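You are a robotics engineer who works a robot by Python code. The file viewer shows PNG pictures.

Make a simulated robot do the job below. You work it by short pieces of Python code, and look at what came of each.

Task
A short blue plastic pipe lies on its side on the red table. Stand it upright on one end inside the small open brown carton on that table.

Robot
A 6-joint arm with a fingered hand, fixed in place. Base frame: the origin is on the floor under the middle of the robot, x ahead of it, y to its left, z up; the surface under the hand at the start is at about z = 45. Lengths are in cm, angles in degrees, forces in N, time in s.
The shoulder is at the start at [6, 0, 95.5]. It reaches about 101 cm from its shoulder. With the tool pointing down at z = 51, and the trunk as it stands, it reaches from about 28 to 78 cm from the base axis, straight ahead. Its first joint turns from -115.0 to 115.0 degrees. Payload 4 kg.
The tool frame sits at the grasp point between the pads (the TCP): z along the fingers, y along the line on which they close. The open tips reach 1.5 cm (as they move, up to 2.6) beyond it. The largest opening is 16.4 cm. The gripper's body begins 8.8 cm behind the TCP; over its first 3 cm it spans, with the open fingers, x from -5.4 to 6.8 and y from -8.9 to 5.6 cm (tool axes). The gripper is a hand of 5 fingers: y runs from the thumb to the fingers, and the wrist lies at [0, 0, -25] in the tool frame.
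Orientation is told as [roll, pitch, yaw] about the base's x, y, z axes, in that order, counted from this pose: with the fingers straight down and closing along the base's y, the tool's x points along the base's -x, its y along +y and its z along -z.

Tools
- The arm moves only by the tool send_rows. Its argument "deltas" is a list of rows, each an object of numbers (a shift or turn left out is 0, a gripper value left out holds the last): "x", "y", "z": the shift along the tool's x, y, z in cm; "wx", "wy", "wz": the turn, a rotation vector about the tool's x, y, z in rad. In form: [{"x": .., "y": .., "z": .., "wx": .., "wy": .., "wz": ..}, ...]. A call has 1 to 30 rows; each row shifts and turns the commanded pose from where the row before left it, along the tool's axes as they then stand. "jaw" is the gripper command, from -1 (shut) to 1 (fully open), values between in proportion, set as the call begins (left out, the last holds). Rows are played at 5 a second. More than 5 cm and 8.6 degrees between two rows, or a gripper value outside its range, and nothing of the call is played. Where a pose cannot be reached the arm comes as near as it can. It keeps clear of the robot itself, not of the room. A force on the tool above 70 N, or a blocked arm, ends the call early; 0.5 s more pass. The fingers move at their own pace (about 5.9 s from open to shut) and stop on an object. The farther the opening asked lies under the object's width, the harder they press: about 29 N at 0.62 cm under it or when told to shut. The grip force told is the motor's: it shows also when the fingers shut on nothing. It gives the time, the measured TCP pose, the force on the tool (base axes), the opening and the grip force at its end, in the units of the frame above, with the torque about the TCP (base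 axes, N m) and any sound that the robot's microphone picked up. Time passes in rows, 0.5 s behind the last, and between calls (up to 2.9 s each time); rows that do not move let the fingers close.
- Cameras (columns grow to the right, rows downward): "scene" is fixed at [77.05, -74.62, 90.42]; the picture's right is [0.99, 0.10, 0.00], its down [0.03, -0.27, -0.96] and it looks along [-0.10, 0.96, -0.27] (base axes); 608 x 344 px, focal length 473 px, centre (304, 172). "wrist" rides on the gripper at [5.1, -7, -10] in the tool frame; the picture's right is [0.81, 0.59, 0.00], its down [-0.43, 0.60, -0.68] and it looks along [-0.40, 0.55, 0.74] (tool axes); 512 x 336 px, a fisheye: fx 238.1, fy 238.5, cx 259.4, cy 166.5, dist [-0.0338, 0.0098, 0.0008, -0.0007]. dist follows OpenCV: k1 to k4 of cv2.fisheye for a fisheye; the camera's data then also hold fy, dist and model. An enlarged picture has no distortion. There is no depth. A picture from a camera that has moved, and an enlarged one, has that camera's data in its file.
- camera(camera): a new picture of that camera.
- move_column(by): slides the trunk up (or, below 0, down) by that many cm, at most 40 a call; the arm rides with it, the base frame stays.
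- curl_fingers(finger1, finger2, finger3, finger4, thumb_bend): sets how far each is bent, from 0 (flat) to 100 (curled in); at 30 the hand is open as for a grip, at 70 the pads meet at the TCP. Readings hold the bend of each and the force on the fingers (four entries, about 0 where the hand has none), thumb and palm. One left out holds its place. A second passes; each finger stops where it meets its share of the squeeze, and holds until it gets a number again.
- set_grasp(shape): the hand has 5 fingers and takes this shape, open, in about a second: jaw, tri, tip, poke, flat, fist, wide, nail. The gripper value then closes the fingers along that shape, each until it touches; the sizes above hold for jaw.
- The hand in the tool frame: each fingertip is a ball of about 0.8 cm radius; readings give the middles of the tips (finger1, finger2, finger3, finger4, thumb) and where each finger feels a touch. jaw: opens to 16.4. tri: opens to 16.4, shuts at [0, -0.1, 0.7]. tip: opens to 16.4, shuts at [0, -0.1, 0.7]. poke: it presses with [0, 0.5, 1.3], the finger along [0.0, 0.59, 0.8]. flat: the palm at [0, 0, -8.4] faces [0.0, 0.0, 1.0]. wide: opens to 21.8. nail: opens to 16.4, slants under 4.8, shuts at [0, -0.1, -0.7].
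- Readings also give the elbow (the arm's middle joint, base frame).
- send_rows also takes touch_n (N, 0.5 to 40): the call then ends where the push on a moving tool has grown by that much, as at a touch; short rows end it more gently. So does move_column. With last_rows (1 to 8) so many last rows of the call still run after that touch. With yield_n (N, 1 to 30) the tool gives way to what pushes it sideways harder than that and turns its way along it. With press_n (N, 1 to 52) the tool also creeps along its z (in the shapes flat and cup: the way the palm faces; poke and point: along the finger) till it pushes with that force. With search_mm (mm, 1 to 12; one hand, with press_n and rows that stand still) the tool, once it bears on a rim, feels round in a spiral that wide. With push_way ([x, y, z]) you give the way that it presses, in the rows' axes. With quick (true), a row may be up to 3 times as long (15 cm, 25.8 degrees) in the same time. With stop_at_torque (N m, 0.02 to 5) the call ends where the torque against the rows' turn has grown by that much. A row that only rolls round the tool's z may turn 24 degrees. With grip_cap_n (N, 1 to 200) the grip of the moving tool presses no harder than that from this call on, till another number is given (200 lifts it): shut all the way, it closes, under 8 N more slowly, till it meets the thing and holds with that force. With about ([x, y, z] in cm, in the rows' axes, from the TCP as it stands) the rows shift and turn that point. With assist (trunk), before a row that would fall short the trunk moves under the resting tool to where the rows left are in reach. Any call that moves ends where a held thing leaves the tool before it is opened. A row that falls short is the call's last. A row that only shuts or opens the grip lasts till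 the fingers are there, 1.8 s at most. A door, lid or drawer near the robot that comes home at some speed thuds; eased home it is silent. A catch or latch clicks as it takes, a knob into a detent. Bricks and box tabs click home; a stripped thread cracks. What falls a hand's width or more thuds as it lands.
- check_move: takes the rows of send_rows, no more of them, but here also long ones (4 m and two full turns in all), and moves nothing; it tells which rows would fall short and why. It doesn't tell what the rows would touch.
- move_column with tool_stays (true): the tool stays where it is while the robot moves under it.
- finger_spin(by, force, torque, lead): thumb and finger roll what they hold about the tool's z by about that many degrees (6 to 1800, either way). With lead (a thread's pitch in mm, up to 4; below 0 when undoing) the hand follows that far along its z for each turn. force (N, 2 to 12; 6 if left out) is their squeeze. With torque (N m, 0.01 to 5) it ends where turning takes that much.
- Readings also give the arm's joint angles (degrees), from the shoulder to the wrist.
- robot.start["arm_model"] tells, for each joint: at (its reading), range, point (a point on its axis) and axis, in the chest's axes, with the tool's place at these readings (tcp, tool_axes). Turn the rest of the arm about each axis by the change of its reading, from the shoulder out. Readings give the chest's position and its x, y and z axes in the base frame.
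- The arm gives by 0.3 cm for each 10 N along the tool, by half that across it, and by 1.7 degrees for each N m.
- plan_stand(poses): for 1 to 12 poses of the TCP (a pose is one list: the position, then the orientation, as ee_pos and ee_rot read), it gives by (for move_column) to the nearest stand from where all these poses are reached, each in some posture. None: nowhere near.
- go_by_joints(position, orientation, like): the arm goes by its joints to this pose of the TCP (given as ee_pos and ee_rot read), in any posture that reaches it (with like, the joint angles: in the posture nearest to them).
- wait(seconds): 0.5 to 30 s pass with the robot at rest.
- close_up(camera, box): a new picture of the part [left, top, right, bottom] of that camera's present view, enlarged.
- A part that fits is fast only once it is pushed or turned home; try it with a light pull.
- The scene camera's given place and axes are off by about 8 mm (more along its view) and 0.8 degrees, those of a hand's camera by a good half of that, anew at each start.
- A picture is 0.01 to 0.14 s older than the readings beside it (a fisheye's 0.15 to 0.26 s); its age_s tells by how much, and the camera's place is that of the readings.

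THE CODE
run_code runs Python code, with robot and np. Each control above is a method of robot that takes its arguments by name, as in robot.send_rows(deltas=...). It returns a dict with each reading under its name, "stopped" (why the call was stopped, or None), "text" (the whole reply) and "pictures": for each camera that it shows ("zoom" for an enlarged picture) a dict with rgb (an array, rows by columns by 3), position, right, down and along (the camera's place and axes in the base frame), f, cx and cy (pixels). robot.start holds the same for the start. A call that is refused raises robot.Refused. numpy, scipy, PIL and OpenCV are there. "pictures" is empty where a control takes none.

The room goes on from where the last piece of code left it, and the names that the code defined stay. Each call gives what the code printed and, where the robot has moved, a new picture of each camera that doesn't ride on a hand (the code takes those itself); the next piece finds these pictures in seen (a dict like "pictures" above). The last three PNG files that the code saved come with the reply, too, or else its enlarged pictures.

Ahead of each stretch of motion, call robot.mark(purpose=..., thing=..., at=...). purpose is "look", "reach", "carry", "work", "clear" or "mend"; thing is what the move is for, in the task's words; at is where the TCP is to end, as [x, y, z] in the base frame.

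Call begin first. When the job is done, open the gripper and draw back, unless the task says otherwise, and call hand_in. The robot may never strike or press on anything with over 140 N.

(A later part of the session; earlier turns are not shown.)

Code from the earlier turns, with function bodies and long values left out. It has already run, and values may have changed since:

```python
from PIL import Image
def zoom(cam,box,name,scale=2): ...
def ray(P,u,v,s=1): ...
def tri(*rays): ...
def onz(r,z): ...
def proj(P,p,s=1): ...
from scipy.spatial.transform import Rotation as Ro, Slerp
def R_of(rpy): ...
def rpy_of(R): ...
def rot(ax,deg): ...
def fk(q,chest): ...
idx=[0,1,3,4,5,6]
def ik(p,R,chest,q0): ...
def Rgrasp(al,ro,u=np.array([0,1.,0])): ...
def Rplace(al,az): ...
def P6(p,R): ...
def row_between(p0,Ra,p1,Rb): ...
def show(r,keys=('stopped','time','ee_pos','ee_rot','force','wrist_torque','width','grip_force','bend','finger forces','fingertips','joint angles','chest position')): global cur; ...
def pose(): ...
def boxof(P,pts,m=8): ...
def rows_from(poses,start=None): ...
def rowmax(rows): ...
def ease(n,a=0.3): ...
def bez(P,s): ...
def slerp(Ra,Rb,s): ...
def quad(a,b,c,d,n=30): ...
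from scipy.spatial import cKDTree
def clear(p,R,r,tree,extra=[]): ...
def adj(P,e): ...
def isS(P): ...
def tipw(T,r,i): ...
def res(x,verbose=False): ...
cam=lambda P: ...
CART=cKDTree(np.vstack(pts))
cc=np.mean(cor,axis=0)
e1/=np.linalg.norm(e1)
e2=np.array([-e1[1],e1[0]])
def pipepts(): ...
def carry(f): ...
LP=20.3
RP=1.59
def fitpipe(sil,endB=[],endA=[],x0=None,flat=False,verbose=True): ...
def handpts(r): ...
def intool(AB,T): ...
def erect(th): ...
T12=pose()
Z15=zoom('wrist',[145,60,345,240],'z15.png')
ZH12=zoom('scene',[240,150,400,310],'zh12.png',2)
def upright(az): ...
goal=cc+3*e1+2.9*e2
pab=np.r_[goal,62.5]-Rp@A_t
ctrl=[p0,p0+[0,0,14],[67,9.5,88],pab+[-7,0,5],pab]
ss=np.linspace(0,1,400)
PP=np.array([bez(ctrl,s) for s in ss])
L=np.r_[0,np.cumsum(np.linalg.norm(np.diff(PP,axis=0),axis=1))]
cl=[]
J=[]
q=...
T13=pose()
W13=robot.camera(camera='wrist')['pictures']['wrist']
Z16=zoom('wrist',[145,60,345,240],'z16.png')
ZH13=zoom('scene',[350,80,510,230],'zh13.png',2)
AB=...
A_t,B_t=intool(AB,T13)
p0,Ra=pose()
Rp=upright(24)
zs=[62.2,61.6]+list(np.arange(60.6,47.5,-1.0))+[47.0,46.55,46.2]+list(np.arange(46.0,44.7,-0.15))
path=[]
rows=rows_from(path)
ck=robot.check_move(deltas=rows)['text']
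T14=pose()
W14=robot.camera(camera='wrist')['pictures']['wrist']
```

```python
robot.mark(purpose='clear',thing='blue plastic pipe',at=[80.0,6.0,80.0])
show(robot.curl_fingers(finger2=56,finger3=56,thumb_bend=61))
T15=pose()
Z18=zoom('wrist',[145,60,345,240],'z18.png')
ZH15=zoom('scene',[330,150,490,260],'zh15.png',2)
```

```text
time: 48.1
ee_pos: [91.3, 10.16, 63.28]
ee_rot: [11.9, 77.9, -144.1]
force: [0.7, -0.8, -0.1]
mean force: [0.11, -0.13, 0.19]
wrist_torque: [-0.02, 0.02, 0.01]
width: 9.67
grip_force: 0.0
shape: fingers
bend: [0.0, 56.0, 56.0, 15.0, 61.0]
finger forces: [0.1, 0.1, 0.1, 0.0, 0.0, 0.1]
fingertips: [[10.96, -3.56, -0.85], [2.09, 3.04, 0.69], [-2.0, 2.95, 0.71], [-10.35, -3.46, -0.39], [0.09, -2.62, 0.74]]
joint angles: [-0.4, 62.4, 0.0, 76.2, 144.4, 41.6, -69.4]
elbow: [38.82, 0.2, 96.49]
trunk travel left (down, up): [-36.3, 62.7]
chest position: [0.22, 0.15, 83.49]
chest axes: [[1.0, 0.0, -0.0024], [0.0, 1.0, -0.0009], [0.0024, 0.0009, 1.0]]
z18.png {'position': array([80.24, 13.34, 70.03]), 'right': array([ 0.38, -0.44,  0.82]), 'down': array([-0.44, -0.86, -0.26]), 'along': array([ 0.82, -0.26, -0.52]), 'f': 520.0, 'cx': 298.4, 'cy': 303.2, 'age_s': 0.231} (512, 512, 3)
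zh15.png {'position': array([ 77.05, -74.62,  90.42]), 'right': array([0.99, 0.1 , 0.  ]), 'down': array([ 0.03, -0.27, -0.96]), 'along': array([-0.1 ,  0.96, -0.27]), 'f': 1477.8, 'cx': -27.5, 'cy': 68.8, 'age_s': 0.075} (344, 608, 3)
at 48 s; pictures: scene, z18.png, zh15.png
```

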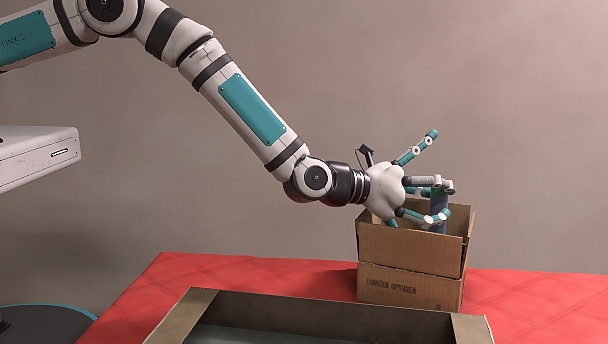

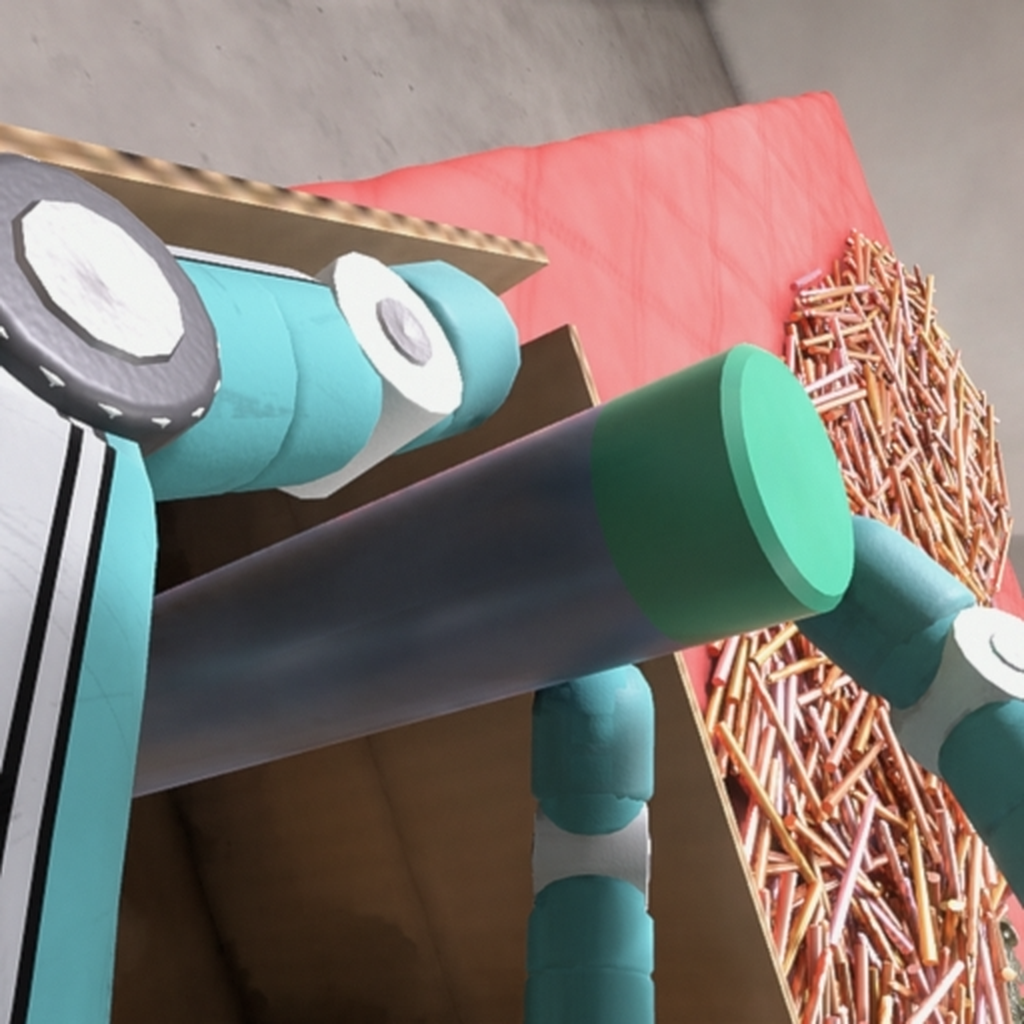

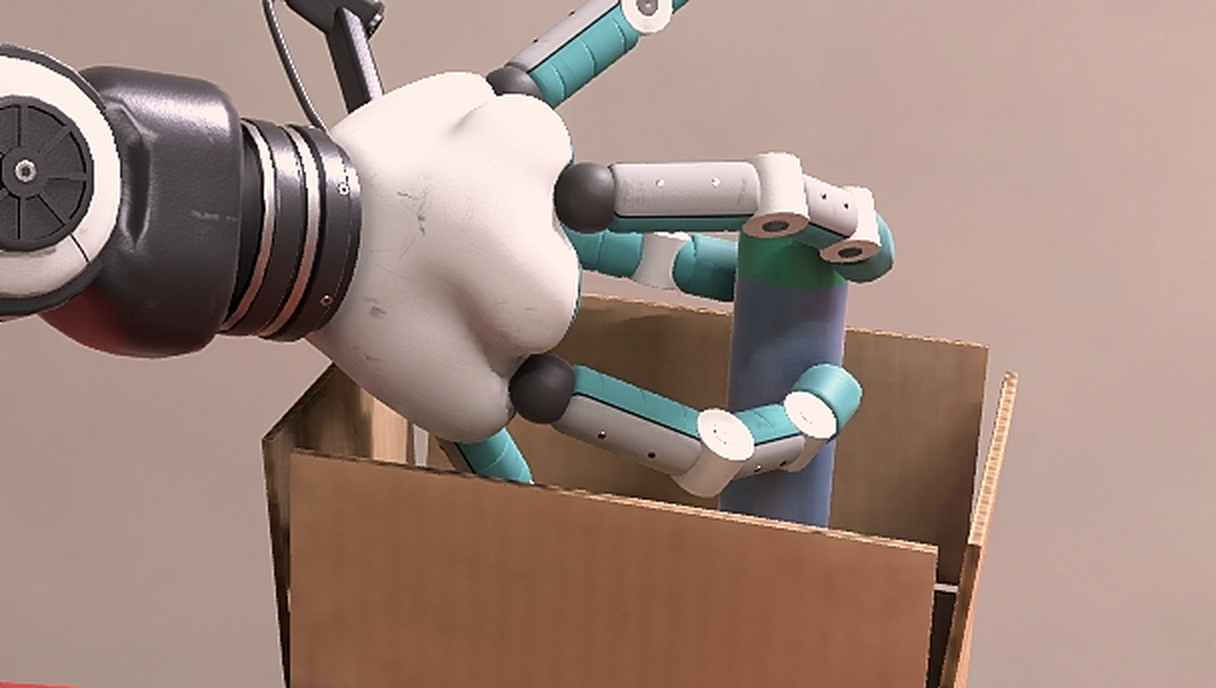

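```python
AB=fitpipe([(Z18,158,598,2),(Z18,596,407,2),(Z18,135,799,2),(Z18,690,649,2),(ZH15,736,275,2),(ZH15,720,505,2),(ZH15,847,320,2),(ZH15,829,522,2)],[(Z18,795,472,2)],x0=np.r_[goal,65.6,0,0,1]);intool(AB,T15)
PIPE=cKDTree(np.linspace(AB[0],AB[1],100))
p0,Ra=pose();back=-np.array([np.cos(np.radians(24)),np.sin(np.radians(24)),0])
pe=p0+13*back+[0,0,18]
path=[(bez([p0,p0+3.5*back+[0,0,7],p0+5*back+[0,0,15],pe],s),Ra) for s in ease(16,0.35)]
cp=[clear(p,R,4,PIPE)[1]-RP for p,R in path];ct=[clear(p,R,5,CART)[1] for p,R in path];print(np.array(cp),ct)
rows=rows_from(path);ck=robot.check_move(deltas=rows)['text'];print(ck)
assert 'every row is in reach' in ck and min(ct)>1.2 and min(cp)>0.1
robot.mark(purpose='clear',thing='blue plastic pipe',at=[float(a) for a in pe])
show(robot.curl_fingers(finger2=49,finger3=49,thumb_bend=56))
assert max(cur['finger forces'])<0.5
show(robot.send_rows(deltas=rows))
T16=pose()
W16=robot.camera(camera='wrist')['pictures']['wrist']
Image.fromarray(W16['rgb']).resize((1536,1008),Image.LANCZOS).save('w16.png')
ZH16=zoom('scene',[330,150,490,260],'zh16.png',2)
ZH17=zoom('scene',[290,180,500,330],'zh17.png',1)
```

```text
res [ 0.    0.02  0.01  0.01  0.04  0.01 -0.02  0.01 -0.01  0.01 -0.    0.02]
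world (array([92.04, 10.01, 45.49]), array([92.07, 10.02, 65.79])) 
 tool A [-17.29  -0.33   4.25] B [2.57 0.56 0.12] at x=0 [0.   0.44 0.65] alpha 11.8 skew 2.5
[ 0.31  0.31  0.81  1.11  1.61  2.71  4.21  5.81  7.51  8.81 10.11 11.51 13.01 14.21 15.01 15.31] [1.7, 2.1, 2.6, 3.1, 3.2, 3.3, 3.3, 3.3, 3.9, 4.7, 5.8, 6.8, 7.7, 8.4, 8.9, 9.0]
every row is in reach
fingertips at the last pose, as now bent (base frame): [[79.2, 9.3, 92.1], [81.7, 2.8, 83.3], [81.0, 2.3, 79.2], [76.0, 6.7, 71.2], [79.0, 7.6, 81.1]]
time: 49.0
ee_pos: [91.3, 10.16, 63.29]
ee_rot: [11.9, 77.9, -144.1]
force: [-0.4, 0.2, -0.8]
mean force: [-0.04, -0.26, -0.31]
wrist_torque: [0.01, 0.01, -0.02]
width: 9.93
grip_force: 0.1
shape: fingers
bend: [0.0, 49.0, 50.0, 15.0, 56.0]
finger forces: [0.1, 0.1, 0.0, 0.0, 0.0, 0.1]
fingertips: [[11.32, -3.55, -1.13], [3.05, 4.11, 0.68], [-2.93, 3.98, 0.68], [-10.35, -3.46, -0.39], [-0.01, -3.55, 0.67]]
joint angles: [-0.4, 62.4, 0.0, 76.2, 144.4, 41.6, -69.4]
elbow: [38.82, 0.2, 96.49]
trunk travel left (down, up): [-36.3, 62.7]
chest position: [0.22, 0.15, 83.49]
chest axes: [[1.0, 0.0, -0.0024], [0.0, 1.0, -0.0009], [0.0024, 0.0009, 1.0]]
time: 52.6
ee_pos: [79.59, 5.04, 81.33]
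ee_rot: [11.9, 77.9, -144.1]
force: [-0.4, 0.7, 0.0]
wrist_torque: [0.01, -0.01, 0.04]
width: 10.56
grip_force: 0.1
shape: fingers
bend: [0.0, 49.0, 49.0, 15.0, 56.0]
finger forces: [0.1, 0.1, 0.0, 0.0, 0.0, 0.0]
fingertips: [[11.83, -3.8, -1.72], [3.05, 4.11, 0.68], [-2.93, 4.11, 0.73], [-10.35, -3.46, -0.39], [-0.01, -3.55, 0.67]]
joint angles: [5.4, 28.3, 0.0, 107.3, 134.6, 41.9, -61.9]
elbow: [26.1, -1.71, 112.86]
joints allow a turn about the tool's z of: [230.0, -110.0]
trunk travel left (down, up): [-36.3, 62.7]
chest position: [0.18, -0.06, 83.46]
chest axes: [[1.0, 0.0, -0.0016], [0.0, 1.0, -0.0007], [0.0016, 0.0007, 1.0]]
zh16.png {'position': array([ 77.05, -74.62,  90.42]), 'right': array([0.99, 0.1 , 0.  ]), 'down': array([ 0.03, -0.27, -0.96]), 'along': array([-0.1 ,  0.96, -0.27]), 'f': 1477.8, 'cx': -27.5, 'cy': 68.8, 'age_s': 0.102} (344, 608, 3)
zh17.png {'position': array([ 77.05, -74.62,  90.42]), 'right': array([0.99, 0.1 , 0.  ]), 'down': array([ 0.03, -0.27, -0.96]), 'along': array([-0.1 ,  0.96, -0.27]), 'f': 1083.8, 'cx': 95.3, 'cy': -18.3, 'age_s': 0.102} (344, 608, 3)
at 53 s; pictures: scene, w16.png, zh16.png, zh17.png
```

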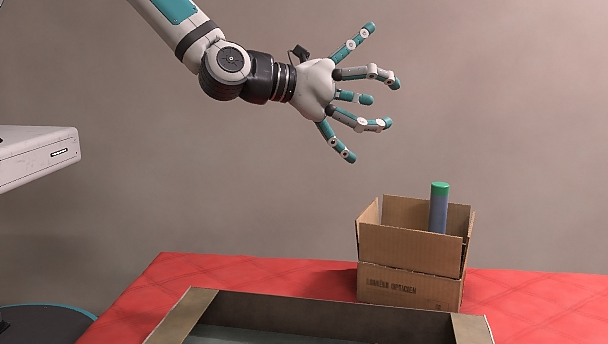

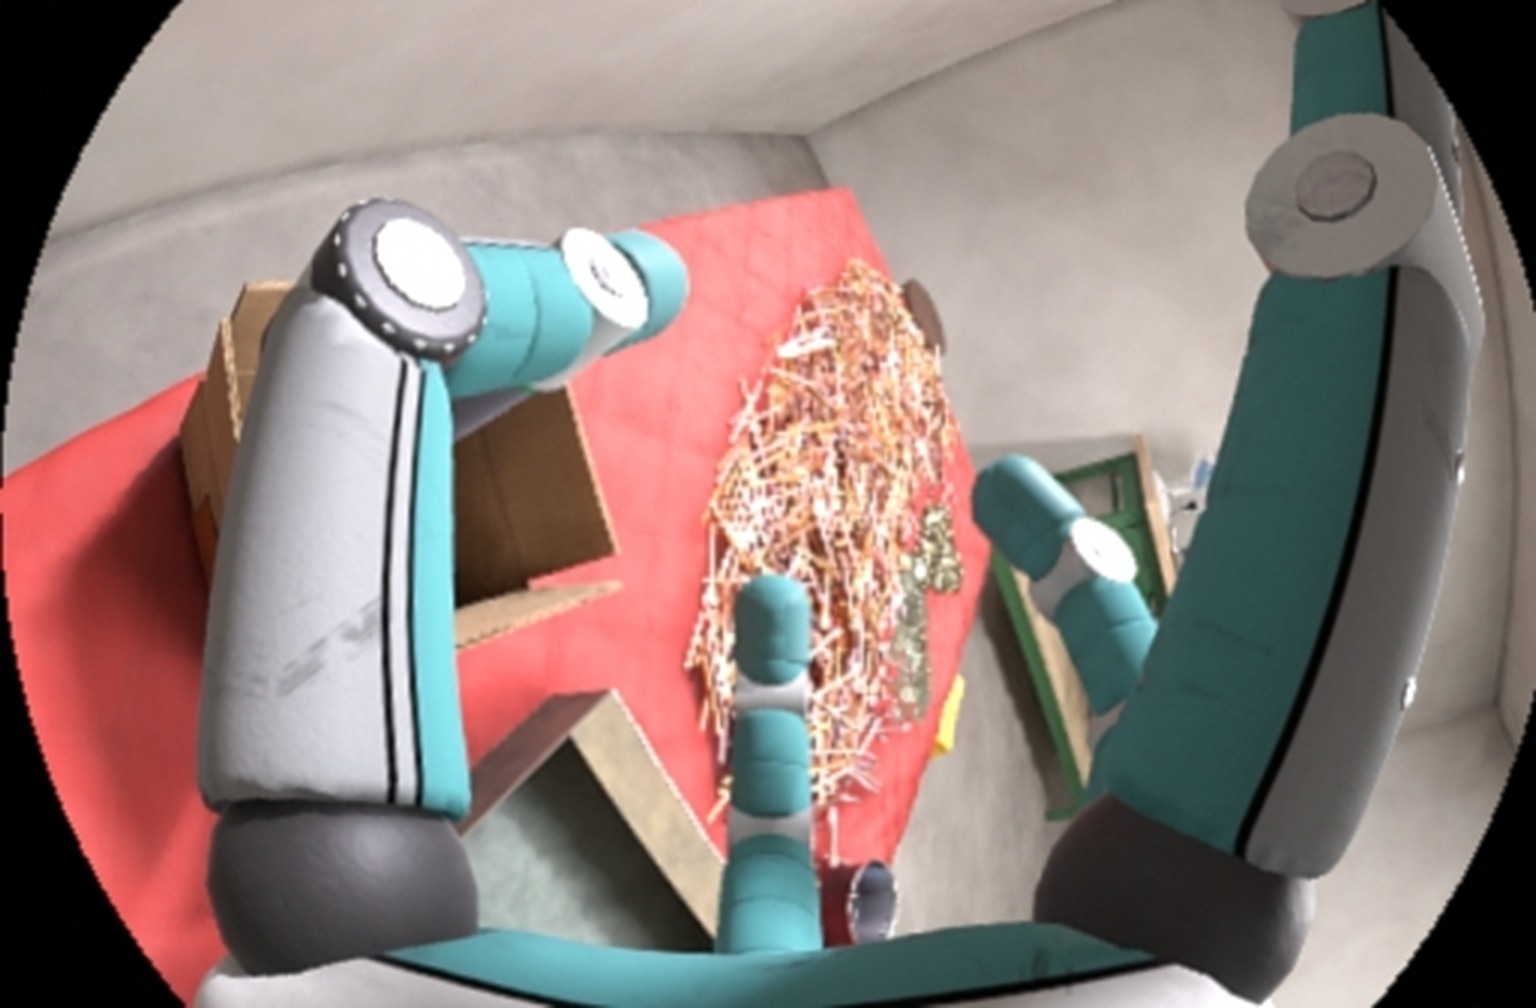

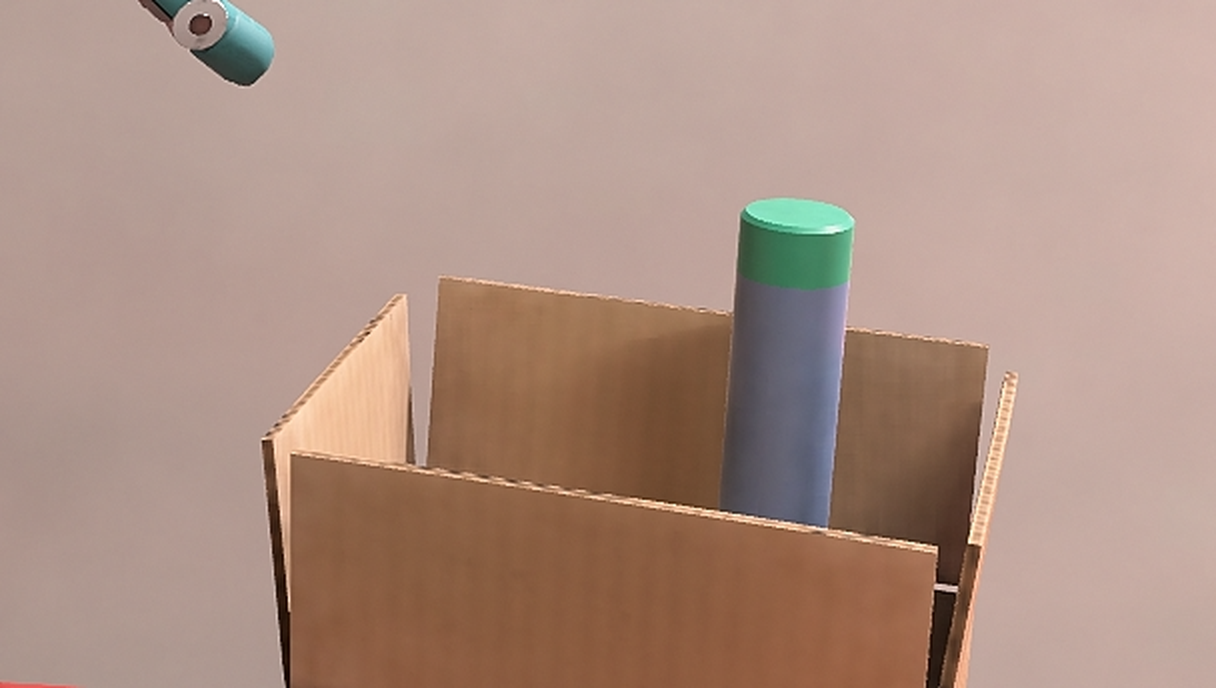

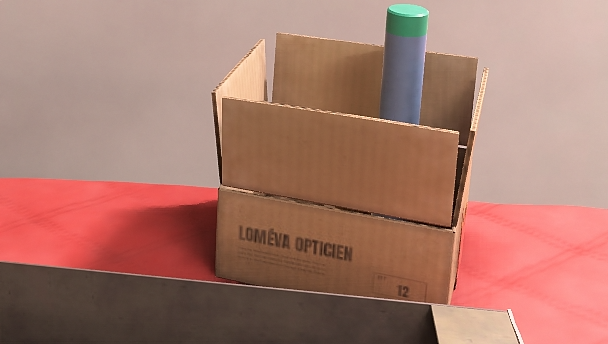

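Request:
hand_in()

```text
Handed in.
```

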